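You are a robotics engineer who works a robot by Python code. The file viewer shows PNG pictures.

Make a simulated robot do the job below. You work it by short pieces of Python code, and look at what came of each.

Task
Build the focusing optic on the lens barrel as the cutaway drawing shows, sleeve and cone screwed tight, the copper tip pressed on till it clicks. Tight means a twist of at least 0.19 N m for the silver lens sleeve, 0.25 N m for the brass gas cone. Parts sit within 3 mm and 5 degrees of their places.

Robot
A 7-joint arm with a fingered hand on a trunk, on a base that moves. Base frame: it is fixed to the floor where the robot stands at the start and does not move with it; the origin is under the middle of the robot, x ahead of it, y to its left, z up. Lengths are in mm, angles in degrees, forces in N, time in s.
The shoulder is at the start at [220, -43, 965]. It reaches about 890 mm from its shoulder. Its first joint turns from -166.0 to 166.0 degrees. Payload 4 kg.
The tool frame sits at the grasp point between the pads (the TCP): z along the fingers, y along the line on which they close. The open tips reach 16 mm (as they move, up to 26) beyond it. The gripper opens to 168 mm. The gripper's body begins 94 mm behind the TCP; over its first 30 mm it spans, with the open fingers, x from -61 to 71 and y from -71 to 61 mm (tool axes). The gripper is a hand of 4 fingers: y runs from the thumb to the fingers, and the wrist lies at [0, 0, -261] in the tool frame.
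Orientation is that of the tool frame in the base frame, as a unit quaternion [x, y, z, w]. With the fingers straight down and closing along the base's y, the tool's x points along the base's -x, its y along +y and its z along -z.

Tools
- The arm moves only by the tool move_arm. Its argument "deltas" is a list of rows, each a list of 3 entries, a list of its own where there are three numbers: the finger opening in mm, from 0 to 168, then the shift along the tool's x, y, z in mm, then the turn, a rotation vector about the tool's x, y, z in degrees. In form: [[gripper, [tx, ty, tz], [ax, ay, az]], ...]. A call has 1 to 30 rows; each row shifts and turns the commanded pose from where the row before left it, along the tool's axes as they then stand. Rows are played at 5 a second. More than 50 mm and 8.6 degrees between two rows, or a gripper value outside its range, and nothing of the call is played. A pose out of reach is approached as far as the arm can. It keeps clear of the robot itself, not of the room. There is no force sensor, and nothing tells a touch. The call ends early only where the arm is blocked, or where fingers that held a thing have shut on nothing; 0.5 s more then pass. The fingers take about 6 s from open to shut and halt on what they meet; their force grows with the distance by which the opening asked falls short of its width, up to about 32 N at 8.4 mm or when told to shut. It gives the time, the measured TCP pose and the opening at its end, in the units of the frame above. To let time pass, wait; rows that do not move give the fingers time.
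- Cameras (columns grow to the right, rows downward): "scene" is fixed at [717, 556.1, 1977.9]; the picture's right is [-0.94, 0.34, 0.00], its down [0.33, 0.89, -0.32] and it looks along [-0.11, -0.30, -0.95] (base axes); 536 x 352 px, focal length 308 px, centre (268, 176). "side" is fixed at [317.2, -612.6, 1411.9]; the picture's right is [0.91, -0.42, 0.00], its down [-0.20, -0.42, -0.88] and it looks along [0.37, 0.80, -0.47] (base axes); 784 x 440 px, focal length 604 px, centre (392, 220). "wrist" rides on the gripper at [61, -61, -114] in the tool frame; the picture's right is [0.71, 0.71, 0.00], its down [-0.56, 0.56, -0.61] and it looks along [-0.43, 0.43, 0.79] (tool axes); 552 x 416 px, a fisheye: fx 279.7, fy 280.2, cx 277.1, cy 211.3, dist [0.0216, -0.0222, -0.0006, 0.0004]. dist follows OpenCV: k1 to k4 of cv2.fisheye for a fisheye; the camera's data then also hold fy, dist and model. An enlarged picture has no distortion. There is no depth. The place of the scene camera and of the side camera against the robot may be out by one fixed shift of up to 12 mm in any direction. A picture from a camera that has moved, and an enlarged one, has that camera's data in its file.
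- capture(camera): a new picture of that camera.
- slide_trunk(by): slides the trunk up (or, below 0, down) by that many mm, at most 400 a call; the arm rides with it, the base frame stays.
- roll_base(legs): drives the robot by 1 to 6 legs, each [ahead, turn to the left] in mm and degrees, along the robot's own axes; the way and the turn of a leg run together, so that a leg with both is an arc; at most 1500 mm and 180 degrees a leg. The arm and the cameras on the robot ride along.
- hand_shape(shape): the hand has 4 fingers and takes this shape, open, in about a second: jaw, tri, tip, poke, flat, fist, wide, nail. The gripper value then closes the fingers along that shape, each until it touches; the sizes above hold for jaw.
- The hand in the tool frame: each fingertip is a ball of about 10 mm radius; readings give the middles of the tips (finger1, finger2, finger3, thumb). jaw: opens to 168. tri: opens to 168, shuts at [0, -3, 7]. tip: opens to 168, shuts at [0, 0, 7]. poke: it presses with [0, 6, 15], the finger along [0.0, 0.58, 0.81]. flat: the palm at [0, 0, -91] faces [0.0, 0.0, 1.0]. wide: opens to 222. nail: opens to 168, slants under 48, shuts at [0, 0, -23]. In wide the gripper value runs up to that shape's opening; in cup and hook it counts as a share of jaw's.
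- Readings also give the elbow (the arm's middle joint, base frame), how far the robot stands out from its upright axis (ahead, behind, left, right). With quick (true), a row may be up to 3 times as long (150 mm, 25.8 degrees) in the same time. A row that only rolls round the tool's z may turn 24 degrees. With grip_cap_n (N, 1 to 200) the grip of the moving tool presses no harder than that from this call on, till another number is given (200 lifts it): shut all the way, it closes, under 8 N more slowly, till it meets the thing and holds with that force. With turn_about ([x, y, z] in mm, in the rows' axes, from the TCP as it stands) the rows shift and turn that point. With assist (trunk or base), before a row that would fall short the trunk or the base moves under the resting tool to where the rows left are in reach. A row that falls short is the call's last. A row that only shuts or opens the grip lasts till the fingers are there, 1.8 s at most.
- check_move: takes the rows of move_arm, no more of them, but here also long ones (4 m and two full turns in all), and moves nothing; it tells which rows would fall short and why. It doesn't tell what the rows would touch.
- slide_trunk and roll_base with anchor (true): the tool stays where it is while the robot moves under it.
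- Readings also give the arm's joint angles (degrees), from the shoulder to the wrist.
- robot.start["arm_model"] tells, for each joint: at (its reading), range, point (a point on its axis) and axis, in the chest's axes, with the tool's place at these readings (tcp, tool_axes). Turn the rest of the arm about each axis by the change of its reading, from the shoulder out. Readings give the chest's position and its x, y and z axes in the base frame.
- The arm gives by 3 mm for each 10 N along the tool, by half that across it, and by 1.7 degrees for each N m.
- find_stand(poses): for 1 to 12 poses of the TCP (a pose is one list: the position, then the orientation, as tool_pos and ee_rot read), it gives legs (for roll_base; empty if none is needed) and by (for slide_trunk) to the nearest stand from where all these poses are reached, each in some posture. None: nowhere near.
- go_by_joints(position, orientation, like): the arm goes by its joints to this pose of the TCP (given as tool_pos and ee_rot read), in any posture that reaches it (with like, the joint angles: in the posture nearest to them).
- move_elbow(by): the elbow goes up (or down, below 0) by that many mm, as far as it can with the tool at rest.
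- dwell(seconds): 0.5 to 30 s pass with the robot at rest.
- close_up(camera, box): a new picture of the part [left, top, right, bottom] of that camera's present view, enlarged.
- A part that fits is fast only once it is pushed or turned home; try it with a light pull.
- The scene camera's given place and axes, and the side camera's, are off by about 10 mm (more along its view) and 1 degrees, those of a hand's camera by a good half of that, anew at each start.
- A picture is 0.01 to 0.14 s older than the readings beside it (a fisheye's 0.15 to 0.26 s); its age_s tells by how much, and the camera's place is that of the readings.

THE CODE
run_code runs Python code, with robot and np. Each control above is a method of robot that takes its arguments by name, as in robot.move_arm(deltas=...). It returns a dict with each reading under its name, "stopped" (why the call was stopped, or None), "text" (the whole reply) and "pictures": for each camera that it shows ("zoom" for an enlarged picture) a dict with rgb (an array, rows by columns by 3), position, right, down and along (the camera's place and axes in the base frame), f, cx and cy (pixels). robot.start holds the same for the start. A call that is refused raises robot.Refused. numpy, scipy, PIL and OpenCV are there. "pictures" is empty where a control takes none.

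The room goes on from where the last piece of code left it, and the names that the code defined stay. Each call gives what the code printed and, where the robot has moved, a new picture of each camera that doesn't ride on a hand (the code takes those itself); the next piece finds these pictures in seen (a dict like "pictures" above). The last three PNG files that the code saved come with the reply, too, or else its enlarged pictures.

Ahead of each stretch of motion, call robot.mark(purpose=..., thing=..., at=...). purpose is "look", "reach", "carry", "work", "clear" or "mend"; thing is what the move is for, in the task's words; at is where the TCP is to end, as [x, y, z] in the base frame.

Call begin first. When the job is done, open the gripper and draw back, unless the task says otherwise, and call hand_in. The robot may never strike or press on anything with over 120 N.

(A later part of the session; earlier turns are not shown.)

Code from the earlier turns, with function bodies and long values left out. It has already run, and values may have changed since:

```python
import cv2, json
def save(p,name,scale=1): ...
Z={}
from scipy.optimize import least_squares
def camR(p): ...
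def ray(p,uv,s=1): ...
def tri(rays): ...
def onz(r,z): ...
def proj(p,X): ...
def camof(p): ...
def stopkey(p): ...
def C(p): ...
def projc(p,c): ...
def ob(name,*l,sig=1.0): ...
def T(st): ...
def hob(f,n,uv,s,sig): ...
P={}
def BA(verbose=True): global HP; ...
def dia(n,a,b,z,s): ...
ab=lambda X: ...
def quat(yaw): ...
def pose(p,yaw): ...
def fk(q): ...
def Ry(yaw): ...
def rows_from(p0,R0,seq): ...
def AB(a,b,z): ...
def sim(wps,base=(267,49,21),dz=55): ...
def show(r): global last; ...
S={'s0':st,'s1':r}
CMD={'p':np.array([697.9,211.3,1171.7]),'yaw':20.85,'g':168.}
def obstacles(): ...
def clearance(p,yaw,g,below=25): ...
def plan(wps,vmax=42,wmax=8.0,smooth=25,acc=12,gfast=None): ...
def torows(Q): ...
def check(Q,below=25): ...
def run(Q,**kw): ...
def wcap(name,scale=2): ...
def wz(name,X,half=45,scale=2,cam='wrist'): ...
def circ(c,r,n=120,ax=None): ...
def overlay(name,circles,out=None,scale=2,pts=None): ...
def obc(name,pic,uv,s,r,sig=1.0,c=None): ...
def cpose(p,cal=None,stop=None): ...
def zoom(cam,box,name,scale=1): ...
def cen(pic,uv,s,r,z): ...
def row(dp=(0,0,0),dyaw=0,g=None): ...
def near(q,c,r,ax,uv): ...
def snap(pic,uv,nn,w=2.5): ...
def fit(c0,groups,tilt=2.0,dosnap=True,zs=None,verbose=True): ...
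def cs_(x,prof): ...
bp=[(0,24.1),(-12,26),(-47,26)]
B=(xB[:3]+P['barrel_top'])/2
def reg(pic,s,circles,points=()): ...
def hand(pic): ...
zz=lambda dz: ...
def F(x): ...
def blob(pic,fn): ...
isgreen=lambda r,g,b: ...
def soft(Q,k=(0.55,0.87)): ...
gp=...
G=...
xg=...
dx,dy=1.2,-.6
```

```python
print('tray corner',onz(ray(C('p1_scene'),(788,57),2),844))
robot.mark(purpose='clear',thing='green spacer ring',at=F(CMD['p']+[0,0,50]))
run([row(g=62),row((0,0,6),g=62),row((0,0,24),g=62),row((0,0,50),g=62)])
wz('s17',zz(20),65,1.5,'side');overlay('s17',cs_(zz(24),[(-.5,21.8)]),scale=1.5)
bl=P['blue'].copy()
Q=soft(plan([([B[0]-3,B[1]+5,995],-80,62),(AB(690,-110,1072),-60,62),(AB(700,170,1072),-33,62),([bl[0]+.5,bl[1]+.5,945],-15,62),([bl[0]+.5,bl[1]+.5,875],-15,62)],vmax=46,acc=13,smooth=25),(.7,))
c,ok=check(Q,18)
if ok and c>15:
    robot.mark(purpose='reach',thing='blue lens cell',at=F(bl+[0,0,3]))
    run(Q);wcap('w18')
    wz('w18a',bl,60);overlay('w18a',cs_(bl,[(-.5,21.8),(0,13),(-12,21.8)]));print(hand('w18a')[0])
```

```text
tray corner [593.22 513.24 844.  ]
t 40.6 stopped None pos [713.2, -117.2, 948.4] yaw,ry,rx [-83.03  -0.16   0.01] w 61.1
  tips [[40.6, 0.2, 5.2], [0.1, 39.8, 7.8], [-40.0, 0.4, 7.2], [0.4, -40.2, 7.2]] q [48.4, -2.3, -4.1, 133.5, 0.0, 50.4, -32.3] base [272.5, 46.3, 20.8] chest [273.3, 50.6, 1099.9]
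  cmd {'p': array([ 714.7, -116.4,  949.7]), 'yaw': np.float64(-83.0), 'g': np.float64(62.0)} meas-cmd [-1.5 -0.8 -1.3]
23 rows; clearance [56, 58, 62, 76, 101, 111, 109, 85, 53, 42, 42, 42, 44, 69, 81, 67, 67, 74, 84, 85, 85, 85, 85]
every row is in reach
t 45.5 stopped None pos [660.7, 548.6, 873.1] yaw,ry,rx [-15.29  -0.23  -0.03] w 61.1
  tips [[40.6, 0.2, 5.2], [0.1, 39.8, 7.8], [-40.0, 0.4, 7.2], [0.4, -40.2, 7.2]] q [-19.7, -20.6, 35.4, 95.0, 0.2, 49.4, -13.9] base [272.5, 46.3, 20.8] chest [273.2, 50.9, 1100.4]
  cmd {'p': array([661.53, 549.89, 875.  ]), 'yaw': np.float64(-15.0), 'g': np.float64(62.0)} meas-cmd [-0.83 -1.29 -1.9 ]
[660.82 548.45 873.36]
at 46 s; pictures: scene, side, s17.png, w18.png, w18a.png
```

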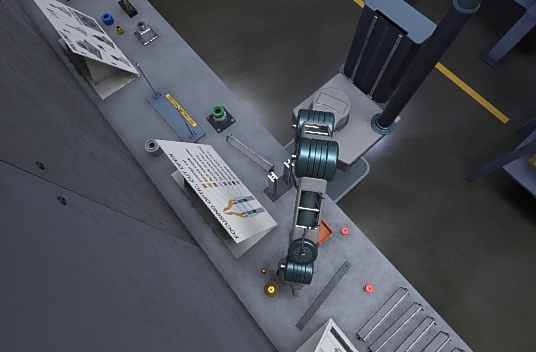

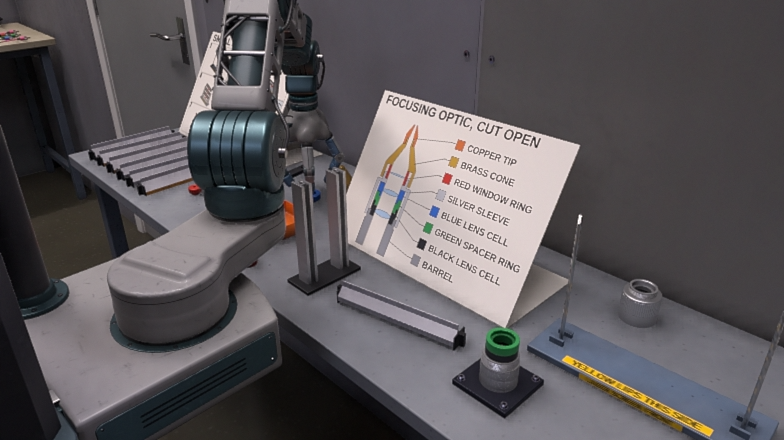

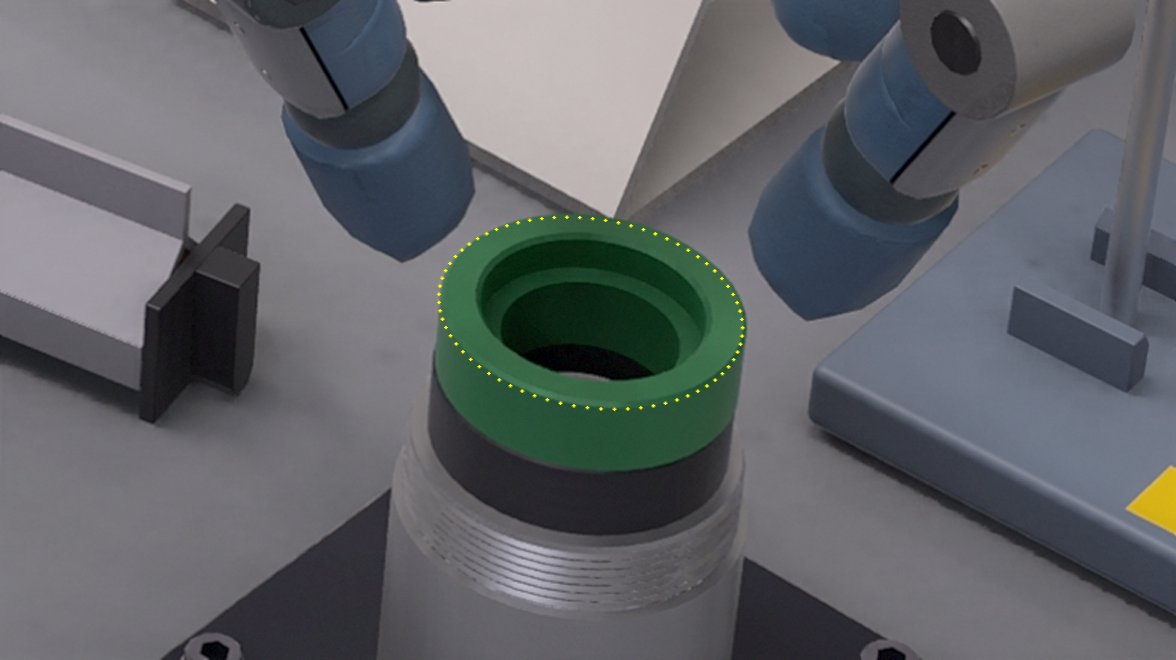

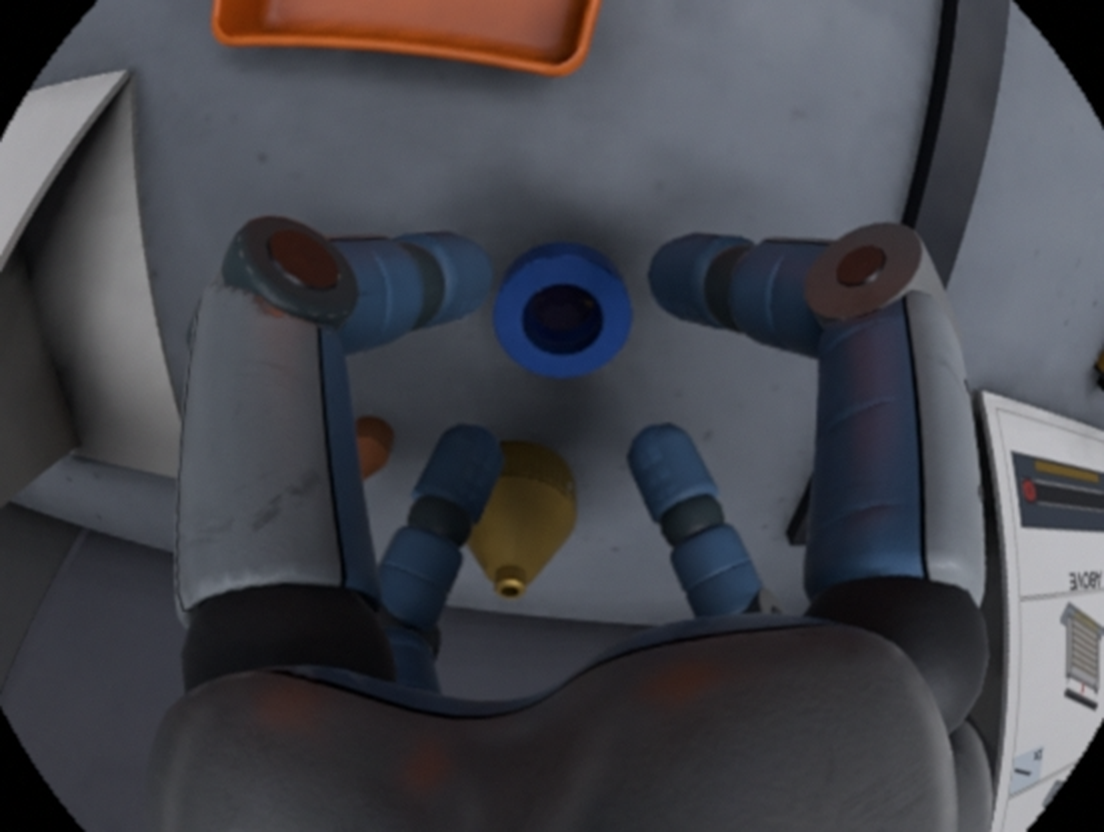

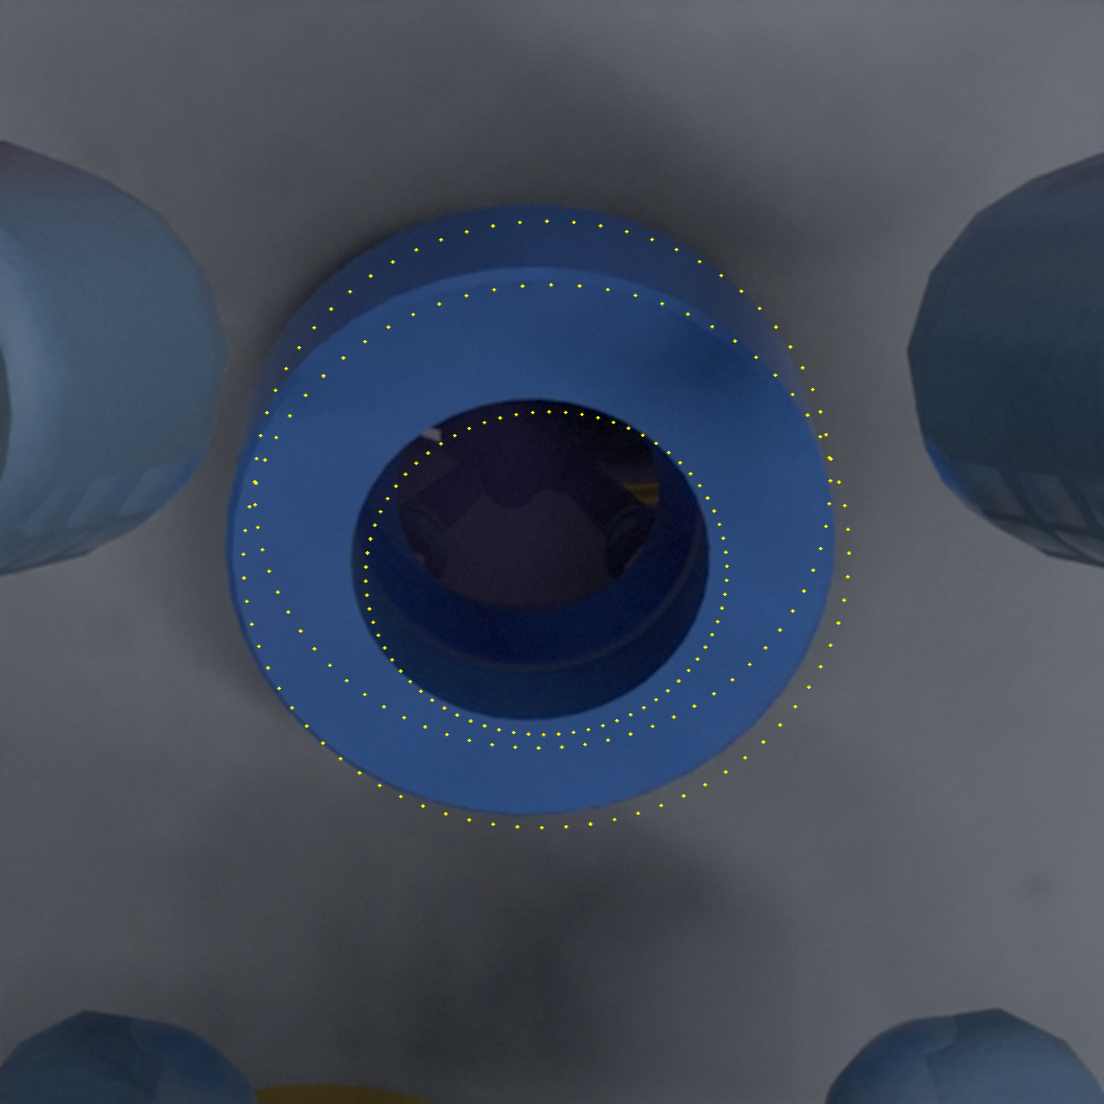

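```python
h,_=hand('w18a');bl=cen('w18a',(530.5,559.5),2,13,835.0);print(bl,h)
tg=np.r_[CMD['p'][:2]+bl[:2]-h[:2],838.4];bl[2]=835.9;print(tg)
isblue=lambda r,g,b:(b>2.3*r)&(b>1.55*g)&(b>25)
run(plan([(tg,-15,58)],vmax=14,acc=7))
wz('w19a',bl,75);m,stt=blob('w19a',isblue);e=proj(C('w19a'),circ(bl,21.8));off=np.array([stt[0]+stt[2]/2-(e[:,0].max()+e[:,0].min())/2,stt[1]+stt[3]-e[:,1].max()]);print(off,hand('w19a')[0])
overlay('w19a',cs_(bl,[(-.5,21.8)]),scale=1)
if np.abs(off).max()<15:
    run([row(g=32)])
    wz('w20a',bl,75);overlay('w20a',cs_(bl,[(-.5,21.8),(0,13),(-12,21.8)]))
```

```text
[660.87 547.99 835.  ] [660.82 548.45 873.36]
[661.57 549.43 838.4 ]
t 46.9 stopped None pos [660.0, 550.9, 838.2] yaw,ry,rx [-15.29  -0.34  -0.05] w 59.5
  tips [[37.3, -0.5, 6.2], [0.5, 38.1, 5.6], [-38.5, -0.2, 7.2], [-0.2, -39.1, 6.2]] q [-19.7, -20.5, 40.1, 95.4, 0.2, 44.4, -13.8] base [272.5, 46.3, 20.8] chest [273.1, 50.9, 1100.4]
  cmd {'p': array([661.57, 549.43, 838.4 ]), 'yaw': np.float64(-15.0), 'g': np.float64(58.0)} meas-cmd [-1.57  1.47 -0.2 ]
[17.1   2.92] [660.58 550.18 838.16]
at 47 s; pictures: scene, side, w19a.png
```

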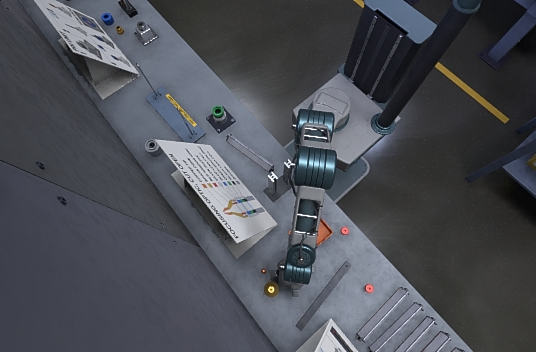

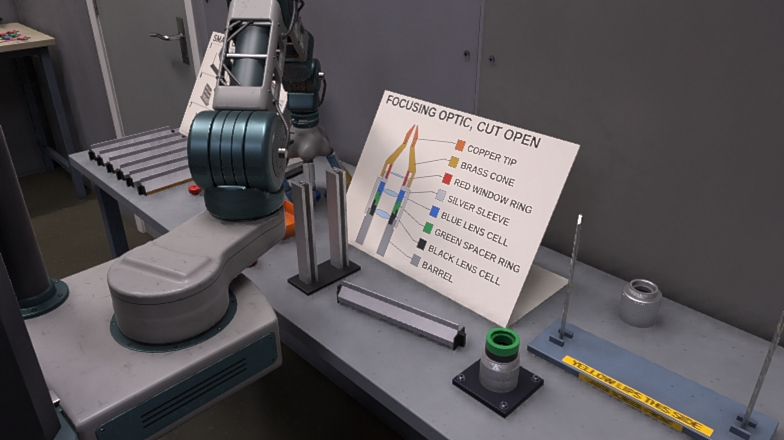

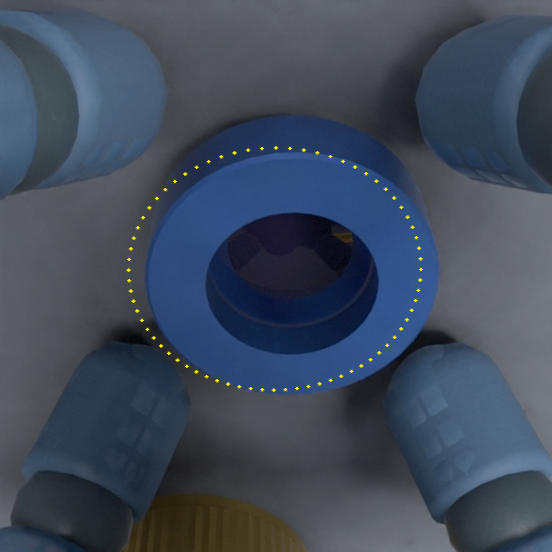

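```python
run([row(g=32)])
wz('w20a',bl,75)
```

```text
t 47.9 stopped None pos [659.9, 550.7, 838.1] yaw,ry,rx [-15.29  -0.34  -0.05] w 41.8
  tips [[29.4, -0.4, 6.4], [0.1, 28.0, 5.9], [-27.2, -0.2, 5.8], [0.7, -27.7, 4.2]] q [-19.7, -20.5, 40.1, 95.4, 0.2, 44.3, -13.8] base [272.5, 46.3, 20.8] chest [273.1, 50.9, 1100.4]
  cmd {'p': array([661.57, 549.43, 838.4 ]), 'yaw': np.float64(-15.0), 'g': np.float64(32.0)} meas-cmd [-1.67  1.27 -0.3 ]
at 48 s; pictures: scene, side, w20a.png
```

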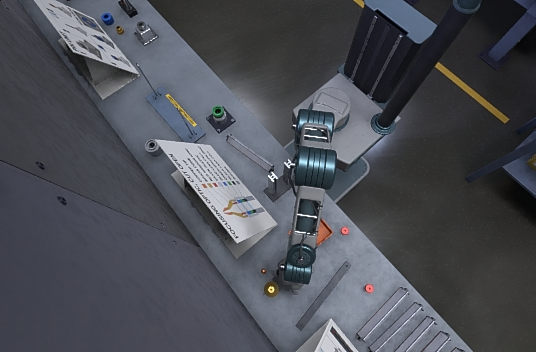

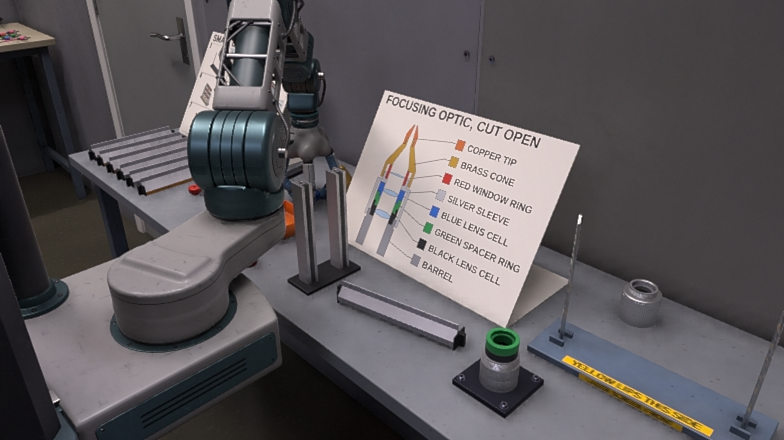

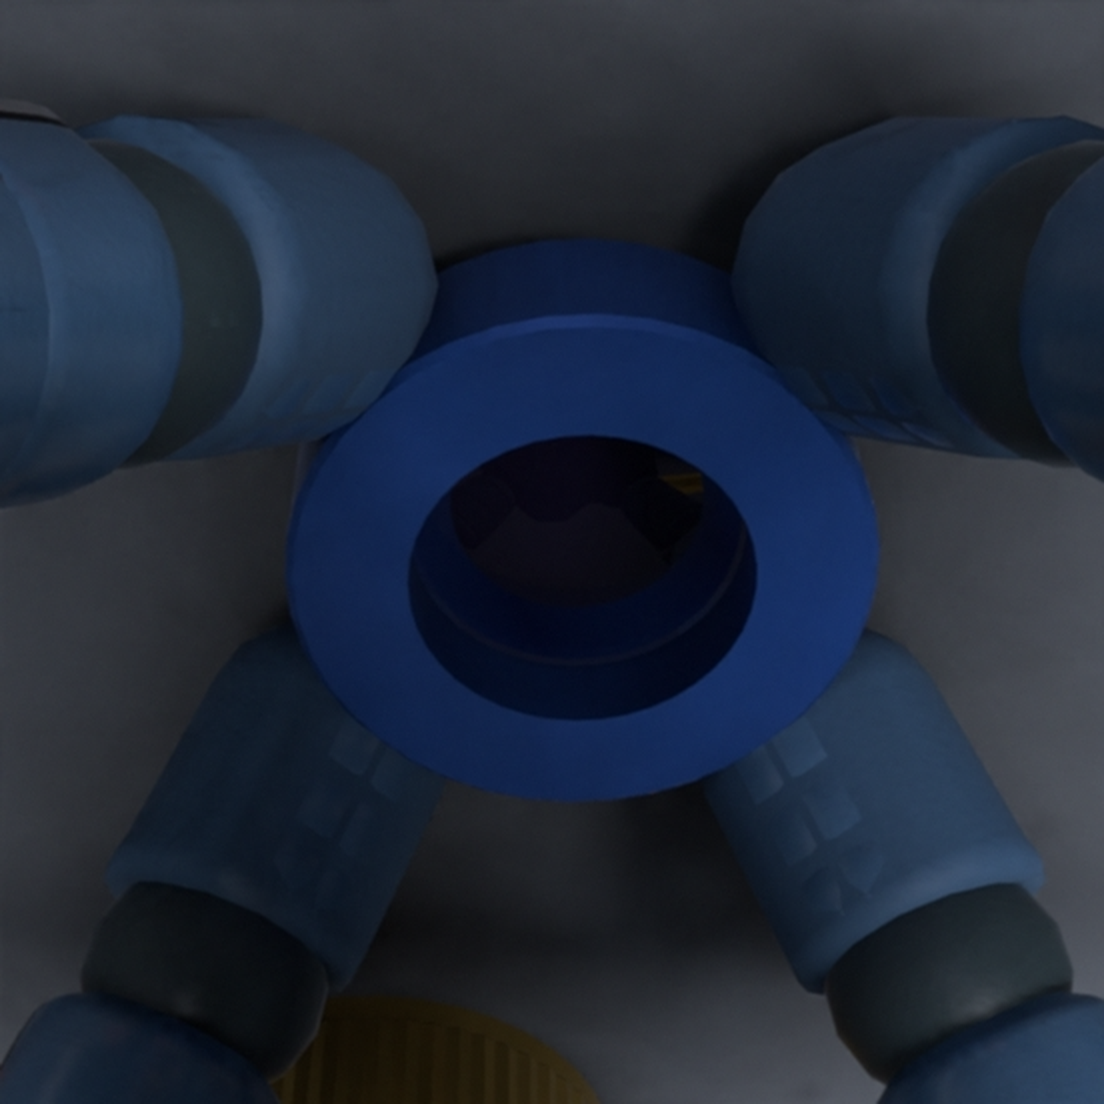

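```python
Q=soft(plan([(CMD['p']+[0,0,100],-15,32),(AB(700,170,1072),-33,32),(AB(690,-110,1072),-60,32),([714.6,-116.3,1000],-83,32),([714.6,-116.3,924],-83,32)],vmax=46,acc=11,smooth=25),(0.7,))
c,ok=check(Q)
if ok and c>15:
    robot.mark(purpose='carry',thing='blue lens cell',at=F(zz(38)))
    run(Q)
    wz('w21a',zz(20),85);wz('s21',zz(28),65,1.5,'side');h=hand('w21a')[0];print(h)
```

```text
25 rows; clearance [84, 84, 84, 83, 75, 73, 78, 92, 77, 43, 35, 35, 36, 62, 100, 119, 121, 101, 77, 63, 56, 55, 55, 55, 55]
every row is in reach
t 53.4 stopped None pos [715.0, -116.3, 924.0] yaw,ry,rx [-82.87   0.    -0.  ] w 42.1
  tips [[27.6, -0.3, 6.4], [0.1, 28.0, 5.9], [-27.2, -0.2, 5.8], [0.1, -27.8, 5.8]] q [48.2, -2.3, 0.3, 135.2, 0.0, 44.5, -32.2] base [272.5, 46.3, 20.8] chest [273.2, 50.6, 1100.4]
  cmd {'p': array([ 714.6, -116.3,  924. ]), 'yaw': np.float64(-83.0), 'g': np.float64(32.0)} meas-cmd [0.4 0.  0. ]
[ 715.87 -116.11  923.09]
at 53 s; pictures: scene, side, w21a.png, s21.png
```

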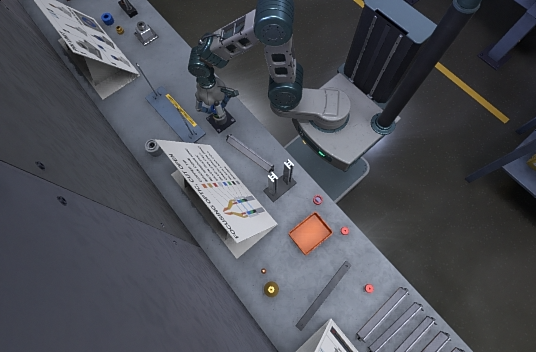

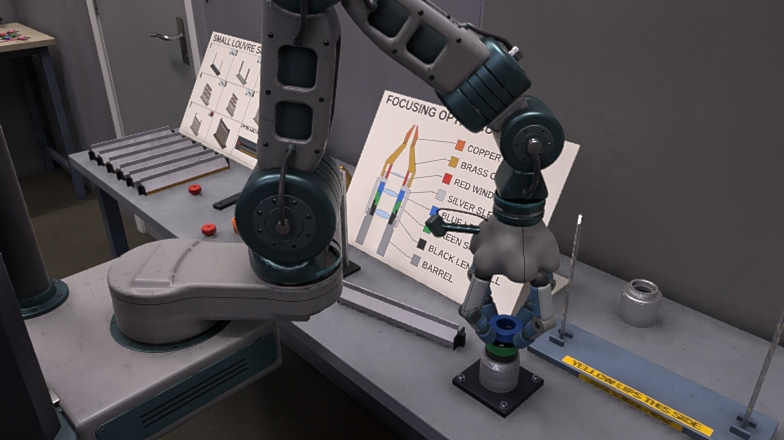

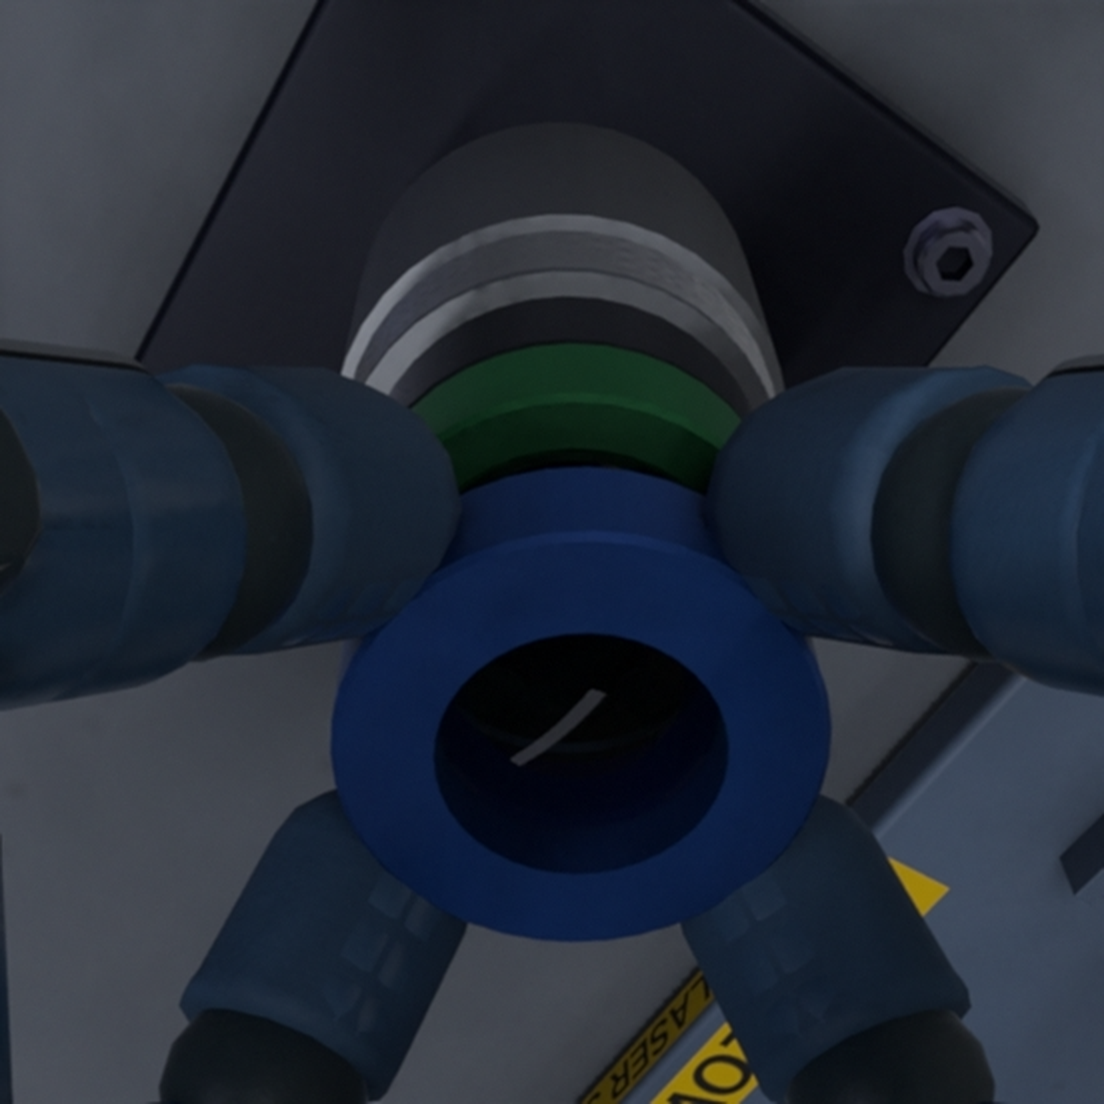

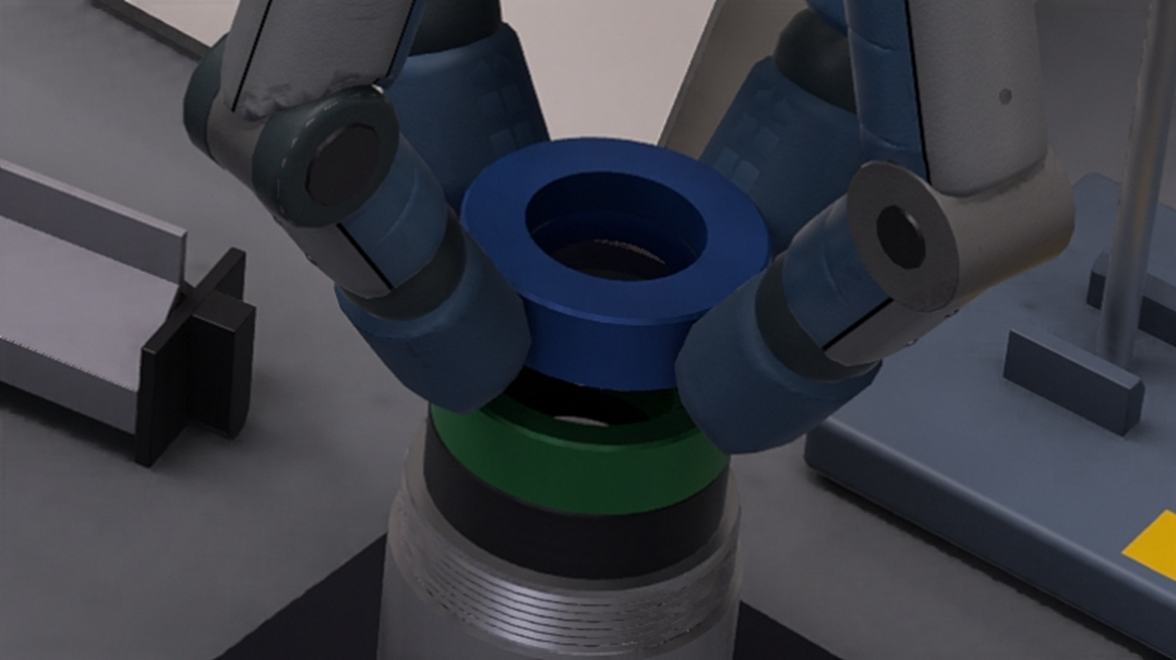

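```python
reg('w21a',2,[(zz(-12),26,[(562,214),(470,232),(660,234),(385,297),(740,296)]),(zz(-47),26,[(560,122),(470,143),(650,144),(385,222),(735,222)])],[(P['boltD'],(955,263)),(P['yel_c4'],(949,889))])
h=hand('w21a')[0];print(h)
G=[('s21',1.5,-.8,21.9,[(769,240),(461,212)]),('s21',1.5,-12,21.9,[(630,390),(580,386),(545,374),(665,387)]),('s21',1.5,0,13,[(605,171),(526,216),(708,236),(627,281),(560,262),(670,187)]),
 ('w21a',2,-.8,21.9,[(331,738),(831,728)]),('w21a',2,-12,21.9,[(582,466),(500,479),(665,479)]),('w21a',2,0,13,[(585,633),(435,757),(728,750),(580,873),(480,667),(685,835)])]
for t in (.01,2): x=fit(h-[0,0,1],G,tilt=t);print(cs_(x,[(-16,1)])[0][0]-B)
xgs=fit(zz(24),[('s17',1.5,-.8,21.9,[(746,322),(439,298)]),('s17',1.5,-12,21.9,[(600,470),(540,462),(670,460)]),('w21a',2,-12,21.9,[(572,343),(480,364),(660,361),(440,388),(710,392)])],tilt=.01)
overlay('s21',cs_(x,[(0,13),(-12,21.9)]),scale=1.5)
```

```text
reg [-1.4   0.13  0.35 -0.07 -0.08 -0.06] [ 0.4  0.4  0.  -0.1  0.  -0.2 -0.1 -0.2 -0.3 -1.5  0.1  0.   0.2 -0.2 -2.3  0.2  0.6 -0.6 -0.6 -0.5]
[ 715.26 -117.65  923.01]
fit [ 715.38 -117.2   922.72    0.      0.  ] sd [0.07 0.06 0.1  0.01 0.01] res [ 2.3 -1.6 -0.2 -1.2 -0.5 -0.2  0.7 -0.3  1.1  0.9  0.8  1.  -0.2 -0.6  0.2  0.2  0.   1.8  0.6  0.4 -0.6  1.9 -0.1  0.   0.   0. ]
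[ 2.48 -0.88 30.63]
fit [ 715.4  -117.21  922.73    0.6     1.07] sd [0.09 0.06 0.13 0.7  0.56] res [ 1.9 -1.7 -0.2 -1.5 -1.1 -0.   0.8 -0.5  1.1  0.9  0.   0.5 -0.2 -0.6  0.2  0.2  0.1  0.8  0.6  0.4 -1.4  1.2 -0.6  0.2  0.3  0. ]
[ 2.21 -0.72 30.65]
fit [ 713.61 -116.25  900.07    0.     -0.  ] sd [0.11 0.09 0.15 0.01 0.01] res [-0.1 -1.2  0.1 -2.6  0.2  0.1  0.3  0.2  0.2 -0.1  0.  -0.  -0. ]
at 53 s; pictures: s21.png
```

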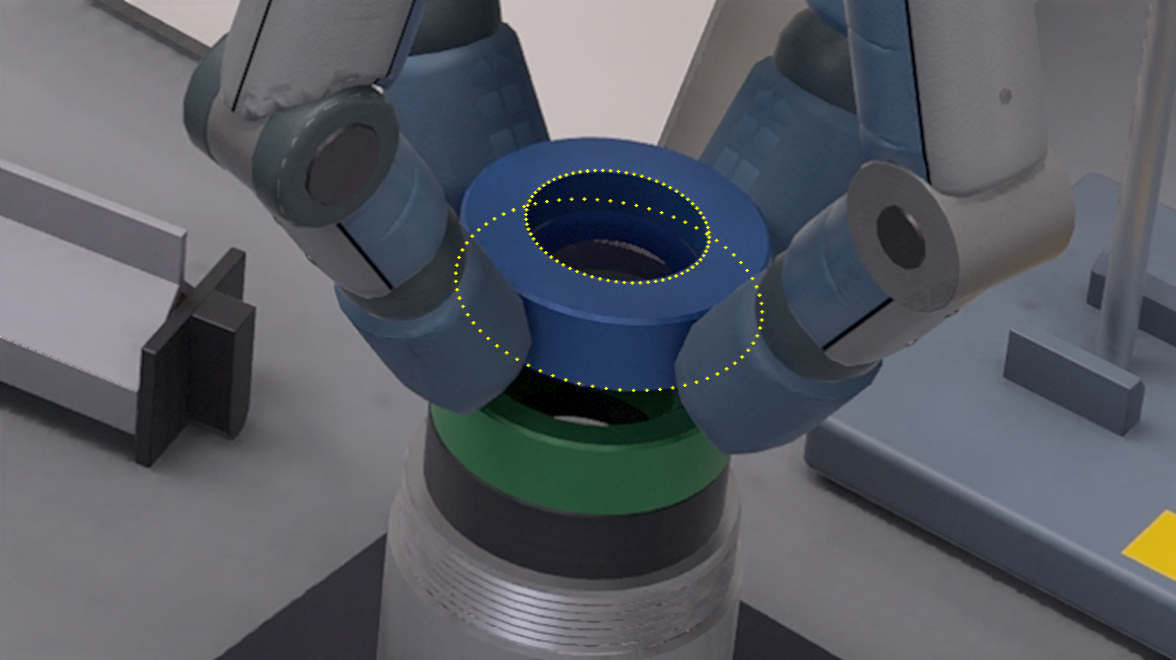

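```python
def track(picA,picB,uv,s,X0,X1,half=14,srch=22):
    # follow a patch from picA to picB; X0/X1: rough 3D guesses for prediction
    a=np.array(uv,float)/s;b=a+proj(C(picB),X1)[0]-proj(C(picA),X0)[0]
    A=np.asarray(Z[picA]['rgb']).astype(np.float32);Bm=np.asarray(Z[picB]['rgb']).astype(np.float32)
    t=cv2.getRectSubPix(A,(2*half+1,2*half+1),tuple(a-.5));w=cv2.getRectSubPix(Bm,(2*(half+srch)+1,)*2,tuple(b-.5))
    m=cv2.matchTemplate(w,t,cv2.TM_CCOEFF_NORMED);m2=cv2.resize(m,None,fx=8,fy=8,interpolation=cv2.INTER_CUBIC);j,i=np.unravel_index(m2.argmax(),m2.shape)
    return (b+(np.array([i,j])+.5)/8-.5-srch)*s,m.max()
def moved(wA,sA,wB,sB,wpts,spt,x,half=45):
    # true hand shift from wrist views of fixed points and the side view of the held part
    qa=C(wA);qb=dict(qa);qb.update(f=Z[wB]['f'],cx=Z[wB]['cx'],cy=Z[wB]['cy']);d0=np.array(S[wB]['tool_pos'])-np.array(S[wA]['tool_pos'])
    W=[]
    for X,uv in wpts:
        u,sc=track(wA,wB,uv,2,X,X,20);W.append((X,u/2-(np.array(uv)/2-proj(qa,X)[0])));print(' w',u,sc)
    u,sc=track(sA,sB,spt,1.5,x,x+d0,half);us=u/1.5-(np.array(spt)/1.5-proj(C(sA),x)[0]);print(' s',u,sc)
    f=lambda d:np.r_[np.ravel([proj(qb,X-d)[0]-u for X,u in W]),(proj(C(sB),x+d)[0]-us)*2]
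    s=least_squares(f,d0);print(' moved',s.x,'res',s.fun);return s.x
dx,dy=-1.2,.6
run([row((dx*.7,dy*.7,-1.8)),row((dx,dy,-3))])
wz('w22a',zz(20),85,1);wz('s22',zz(28),65,1,'side')
d=moved('w21a','s21','w22a','s22',[(P['boltD'],(955,263)),(P['yel_c4'],(949,889))],(617,226),x[:3],70);x2=x[:3]+d;print(x2,xgs)
```

```text
t 54.3 stopped None pos [712.2, -116.0, 920.4] yaw,ry,rx [-82.87   0.    -0.  ] w 42.1
  tips [[27.6, -0.3, 6.4], [0.1, 28.0, 5.9], [-27.2, -0.2, 5.8], [0.1, -27.8, 5.8]] q [48.2, -2.2, 0.4, 135.9, 0.0, 43.8, -32.3] base [272.5, 46.3, 20.8] chest [273.1, 50.6, 1100.4]
  cmd {'p': array([ 713.4, -115.7,  921. ]), 'yaw': np.float64(-83.0), 'g': np.float64(32.0)} meas-cmd [-1.2 -0.3 -0.6]
 w [935.2 246.4] 0.96753556
 w [931.39 873.29] 0.94957924
 s [602.28 246.38] 0.9801991
 moved [-1.91  0.43 -3.33] res [ 0.95 -0.51 -1.38  0.14 -0.19  0.05]
[ 713.49 -116.78  919.4 ] [ 713.61 -116.25  900.07    0.     -0.  ]
at 54 s; pictures: scene, side, w22a.png, s22.png
```

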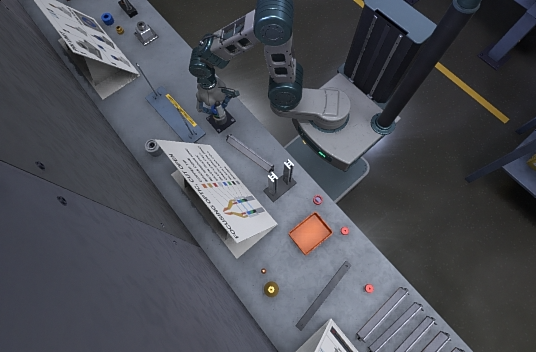

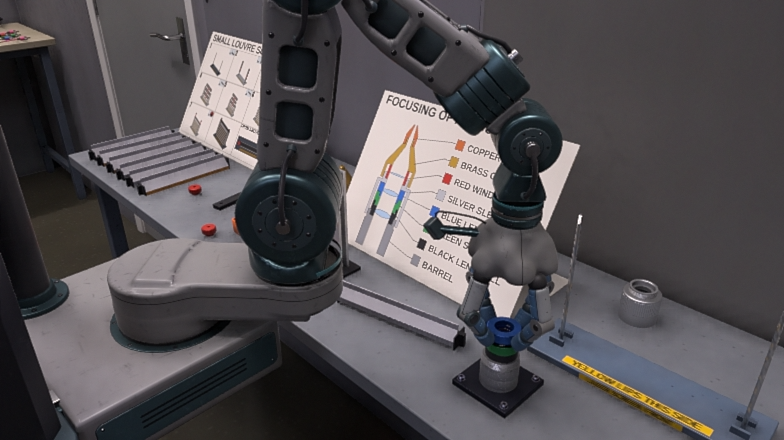

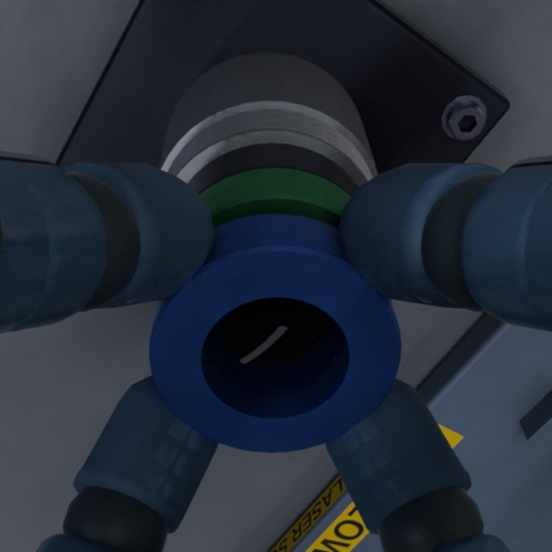

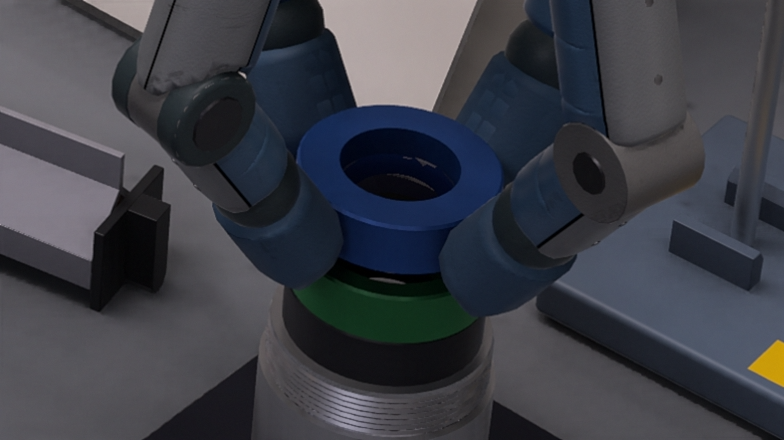

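```python
dx,dy=.3,.35
run([row((dx,dy,-2)),row((dx,dy,-5)),row((dx,dy,-7.3)),row((dx,dy,-8.6))])
wz('w23a',zz(20),85,1);wz('s23',zz(28),65,1.5,'side');overlay('s23',cs_(zz(36),[(0,13),(-12,21.9)]),scale=1.5)
sl=P['sleeve_top'].copy();print(sl)
sp=[(0,20.75),(-8,13),(-11,28.7),(-57,28.7)]
wz('s23b',sl-[0,0,25],65,1.5,'side');overlay('s23b',cs_(sl,sp),scale=1.5)
```

```text
t 55.4 stopped None pos [712.7, -115.0, 911.6] yaw,ry,rx [-82.87  -0.09  -0.08] w 42.1
  tips [[27.6, -0.3, 6.4], [0.1, 28.0, 5.9], [-27.2, -0.2, 5.8], [0.5, -28.3, 6.1]] q [48.1, -2.2, 1.3, 136.6, 0.0, 41.9, -32.2] base [272.5, 46.3, 20.8] chest [273.0, 50.7, 1100.5]
  cmd {'p': array([ 713.7 , -115.35,  912.4 ]), 'yaw': np.float64(-83.0), 'g': np.float64(32.0)} meas-cmd [-1.    0.35 -0.8 ]
[1001.4   -80.16  876.34]
at 55 s; pictures: scene, side, w23a.png, s23.png, s23b.png
```

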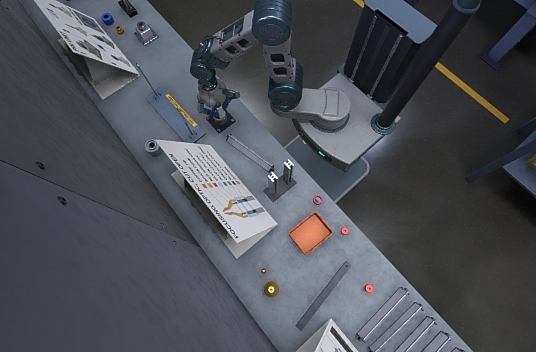

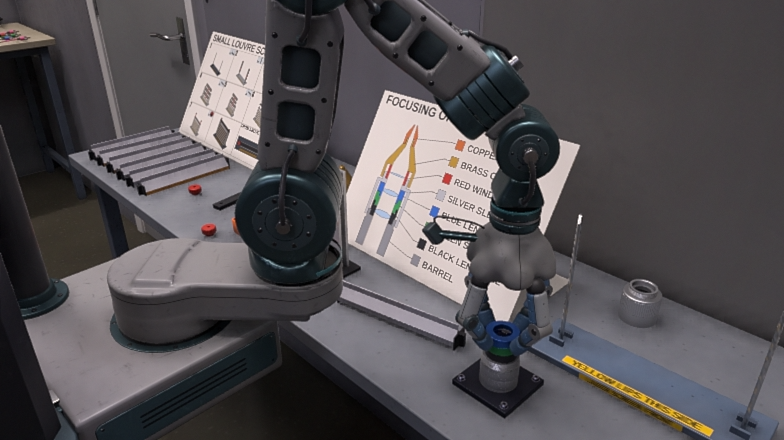

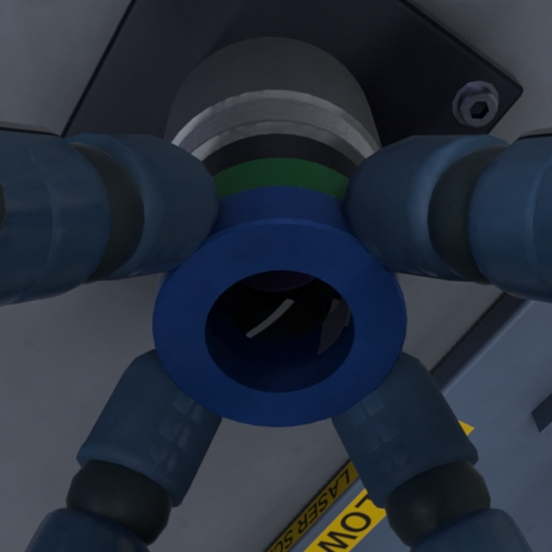

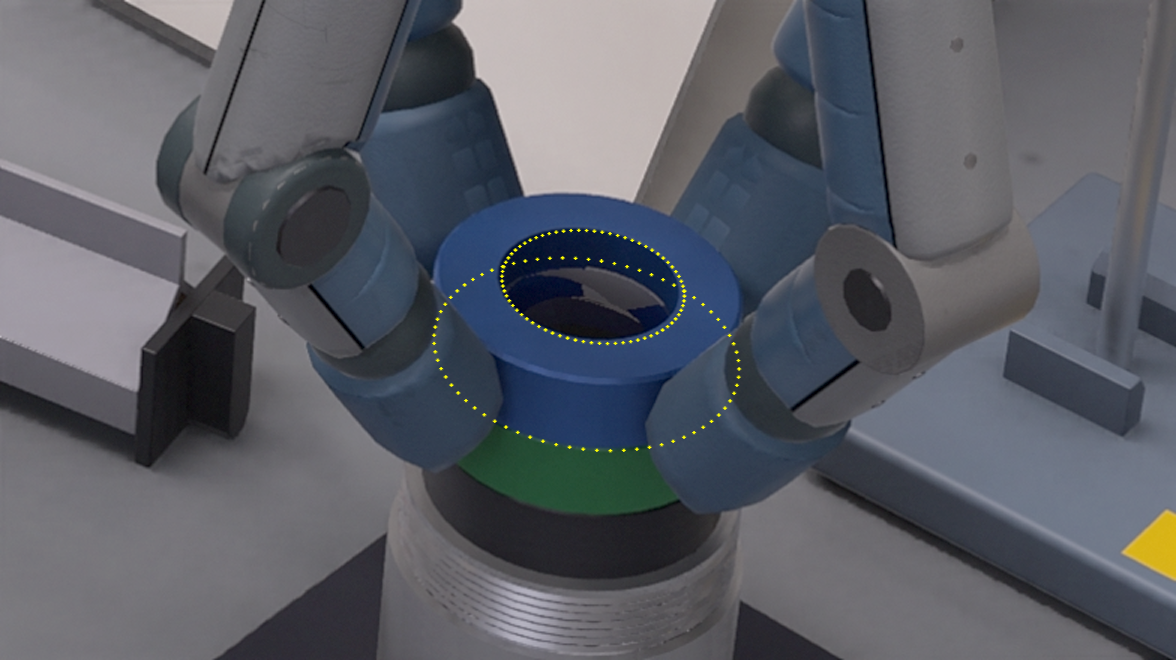

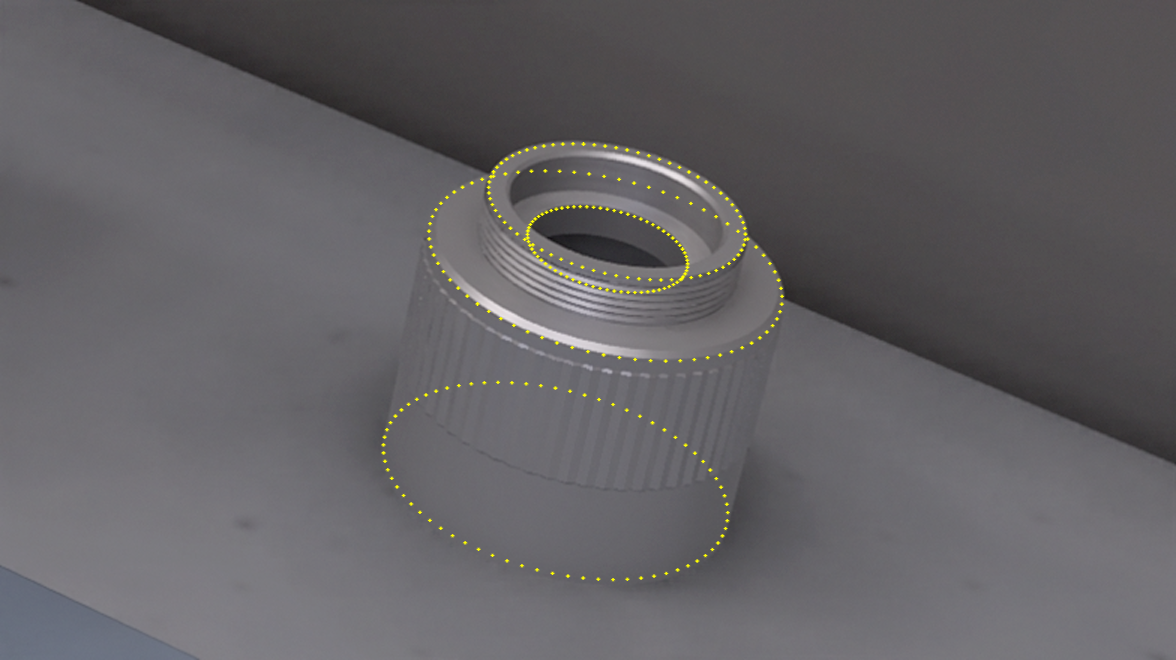

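```python
for a,b in [((467,55),(62,201)),((493,59),(40,165))]:
    X,e=tri([ray(C('side0'),a),ray(C('scene0'),b)]);print('wall',ab(X),e)
print(ab(sl),ab(onz(ray(C('sleeve_scene'),(0,278),2),818.6)),'rod2',ab(onz(ray(C('scene0'),(343,159),2.5),1041)),ab(P['rod1']))
OB=obstacles()
robot.mark(purpose='clear',thing='blue lens cell',at=F(CMD['p']+[0,0,45]))
run([row(g=62),row((0,0,6),g=62),row((0,0,24),g=66),row((0,0,45),g=70)])
wz('s24',zz(28),65,1.5,'side');overlay('s24',cs_(zz(36),[(0,13),(-12,21.9)]),scale=1.5)
Q=soft(plan([(AB(650,-400,975),-70,74),(AB(720,-480,970),-45,76),(AB(810,-485,960),-30,76),([sl[0]+1,sl[1],935],-25.4,76),([sl[0]+1,sl[1],900],-25.4,76)],vmax=36,acc=11,smooth=18),(.7,))
c,ok=check(Q,18)
if ok and c>15:
    robot.mark(purpose='reach',thing='silver lens sleeve',at=F([sl[0],sl[1],858]))
    run(Q);wcap('w25')
    wz('w25a',sl-[0,0,15],70);overlay('w25a',cs_(sl,sp));print(hand('w25a')[0])
```

```text
wall [1041.    -71.76 1239.13] [132.66, 132.66]
wall [1023.81 -146.77 1261.76] [144.4, 144.4]
[ 916.48 -411.44  876.34] [1001.26 -555.89  818.6 ] rod2 [ 771.03 -612.29 1041.  ] [ 764.32 -364.24 1040.73]
t 57.2 stopped None pos [712.7, -118.2, 958.0] yaw,ry,rx [-82.87  -0.09  -0.08] w 71.8
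  tips [[44.8, 0.1, 6.1], [-0.3, 45.1, 6.5], [-44.7, -0.1, 6.4], [0.3, -43.8, 6.3]] q [48.2, -2.0, -5.1, 132.8, 0.0, 52.2, -32.4] base [272.5, 46.3, 20.8] chest [273.0, 50.7, 1100.4]
  cmd {'p': array([ 713.7 , -115.35,  957.4 ]), 'yaw': np.float64(-83.0), 'g': np.float64(70.0)} meas-cmd [-1.   -2.85  0.6 ]
16 rows; clearance [54, 49, 43, 36, 35, 42, 43, 45, 50, 51, 57, 52, 52, 52, 52, 52]
every row is in reach
t 60.8 stopped None pos [999.6, -79.2, 899.0] yaw,ry,rx [-25.54   0.11   0.03] w 76.4
  tips [[47.4, 0.3, 6.6], [0.9, 46.5, 5.9], [-46.8, 0.0, 6.9], [-0.2, -48.1, 6.4]] q [40.0, -8.6, 57.3, 50.2, -0.1, 72.6, -75.0] base [272.5, 46.3, 20.8] chest [273.2, 50.6, 1100.4]
  cmd {'p': array([1002.4 ,  -80.16,  900.  ]), 'yaw': np.float64(-25.4), 'g': np.float64(76.0)} meas-cmd [-2.8   0.96 -1.  ]
[999.78 -79.77 899.45]
at 61 s; pictures: scene, side, s24.png, w25.png, w25a.png
```

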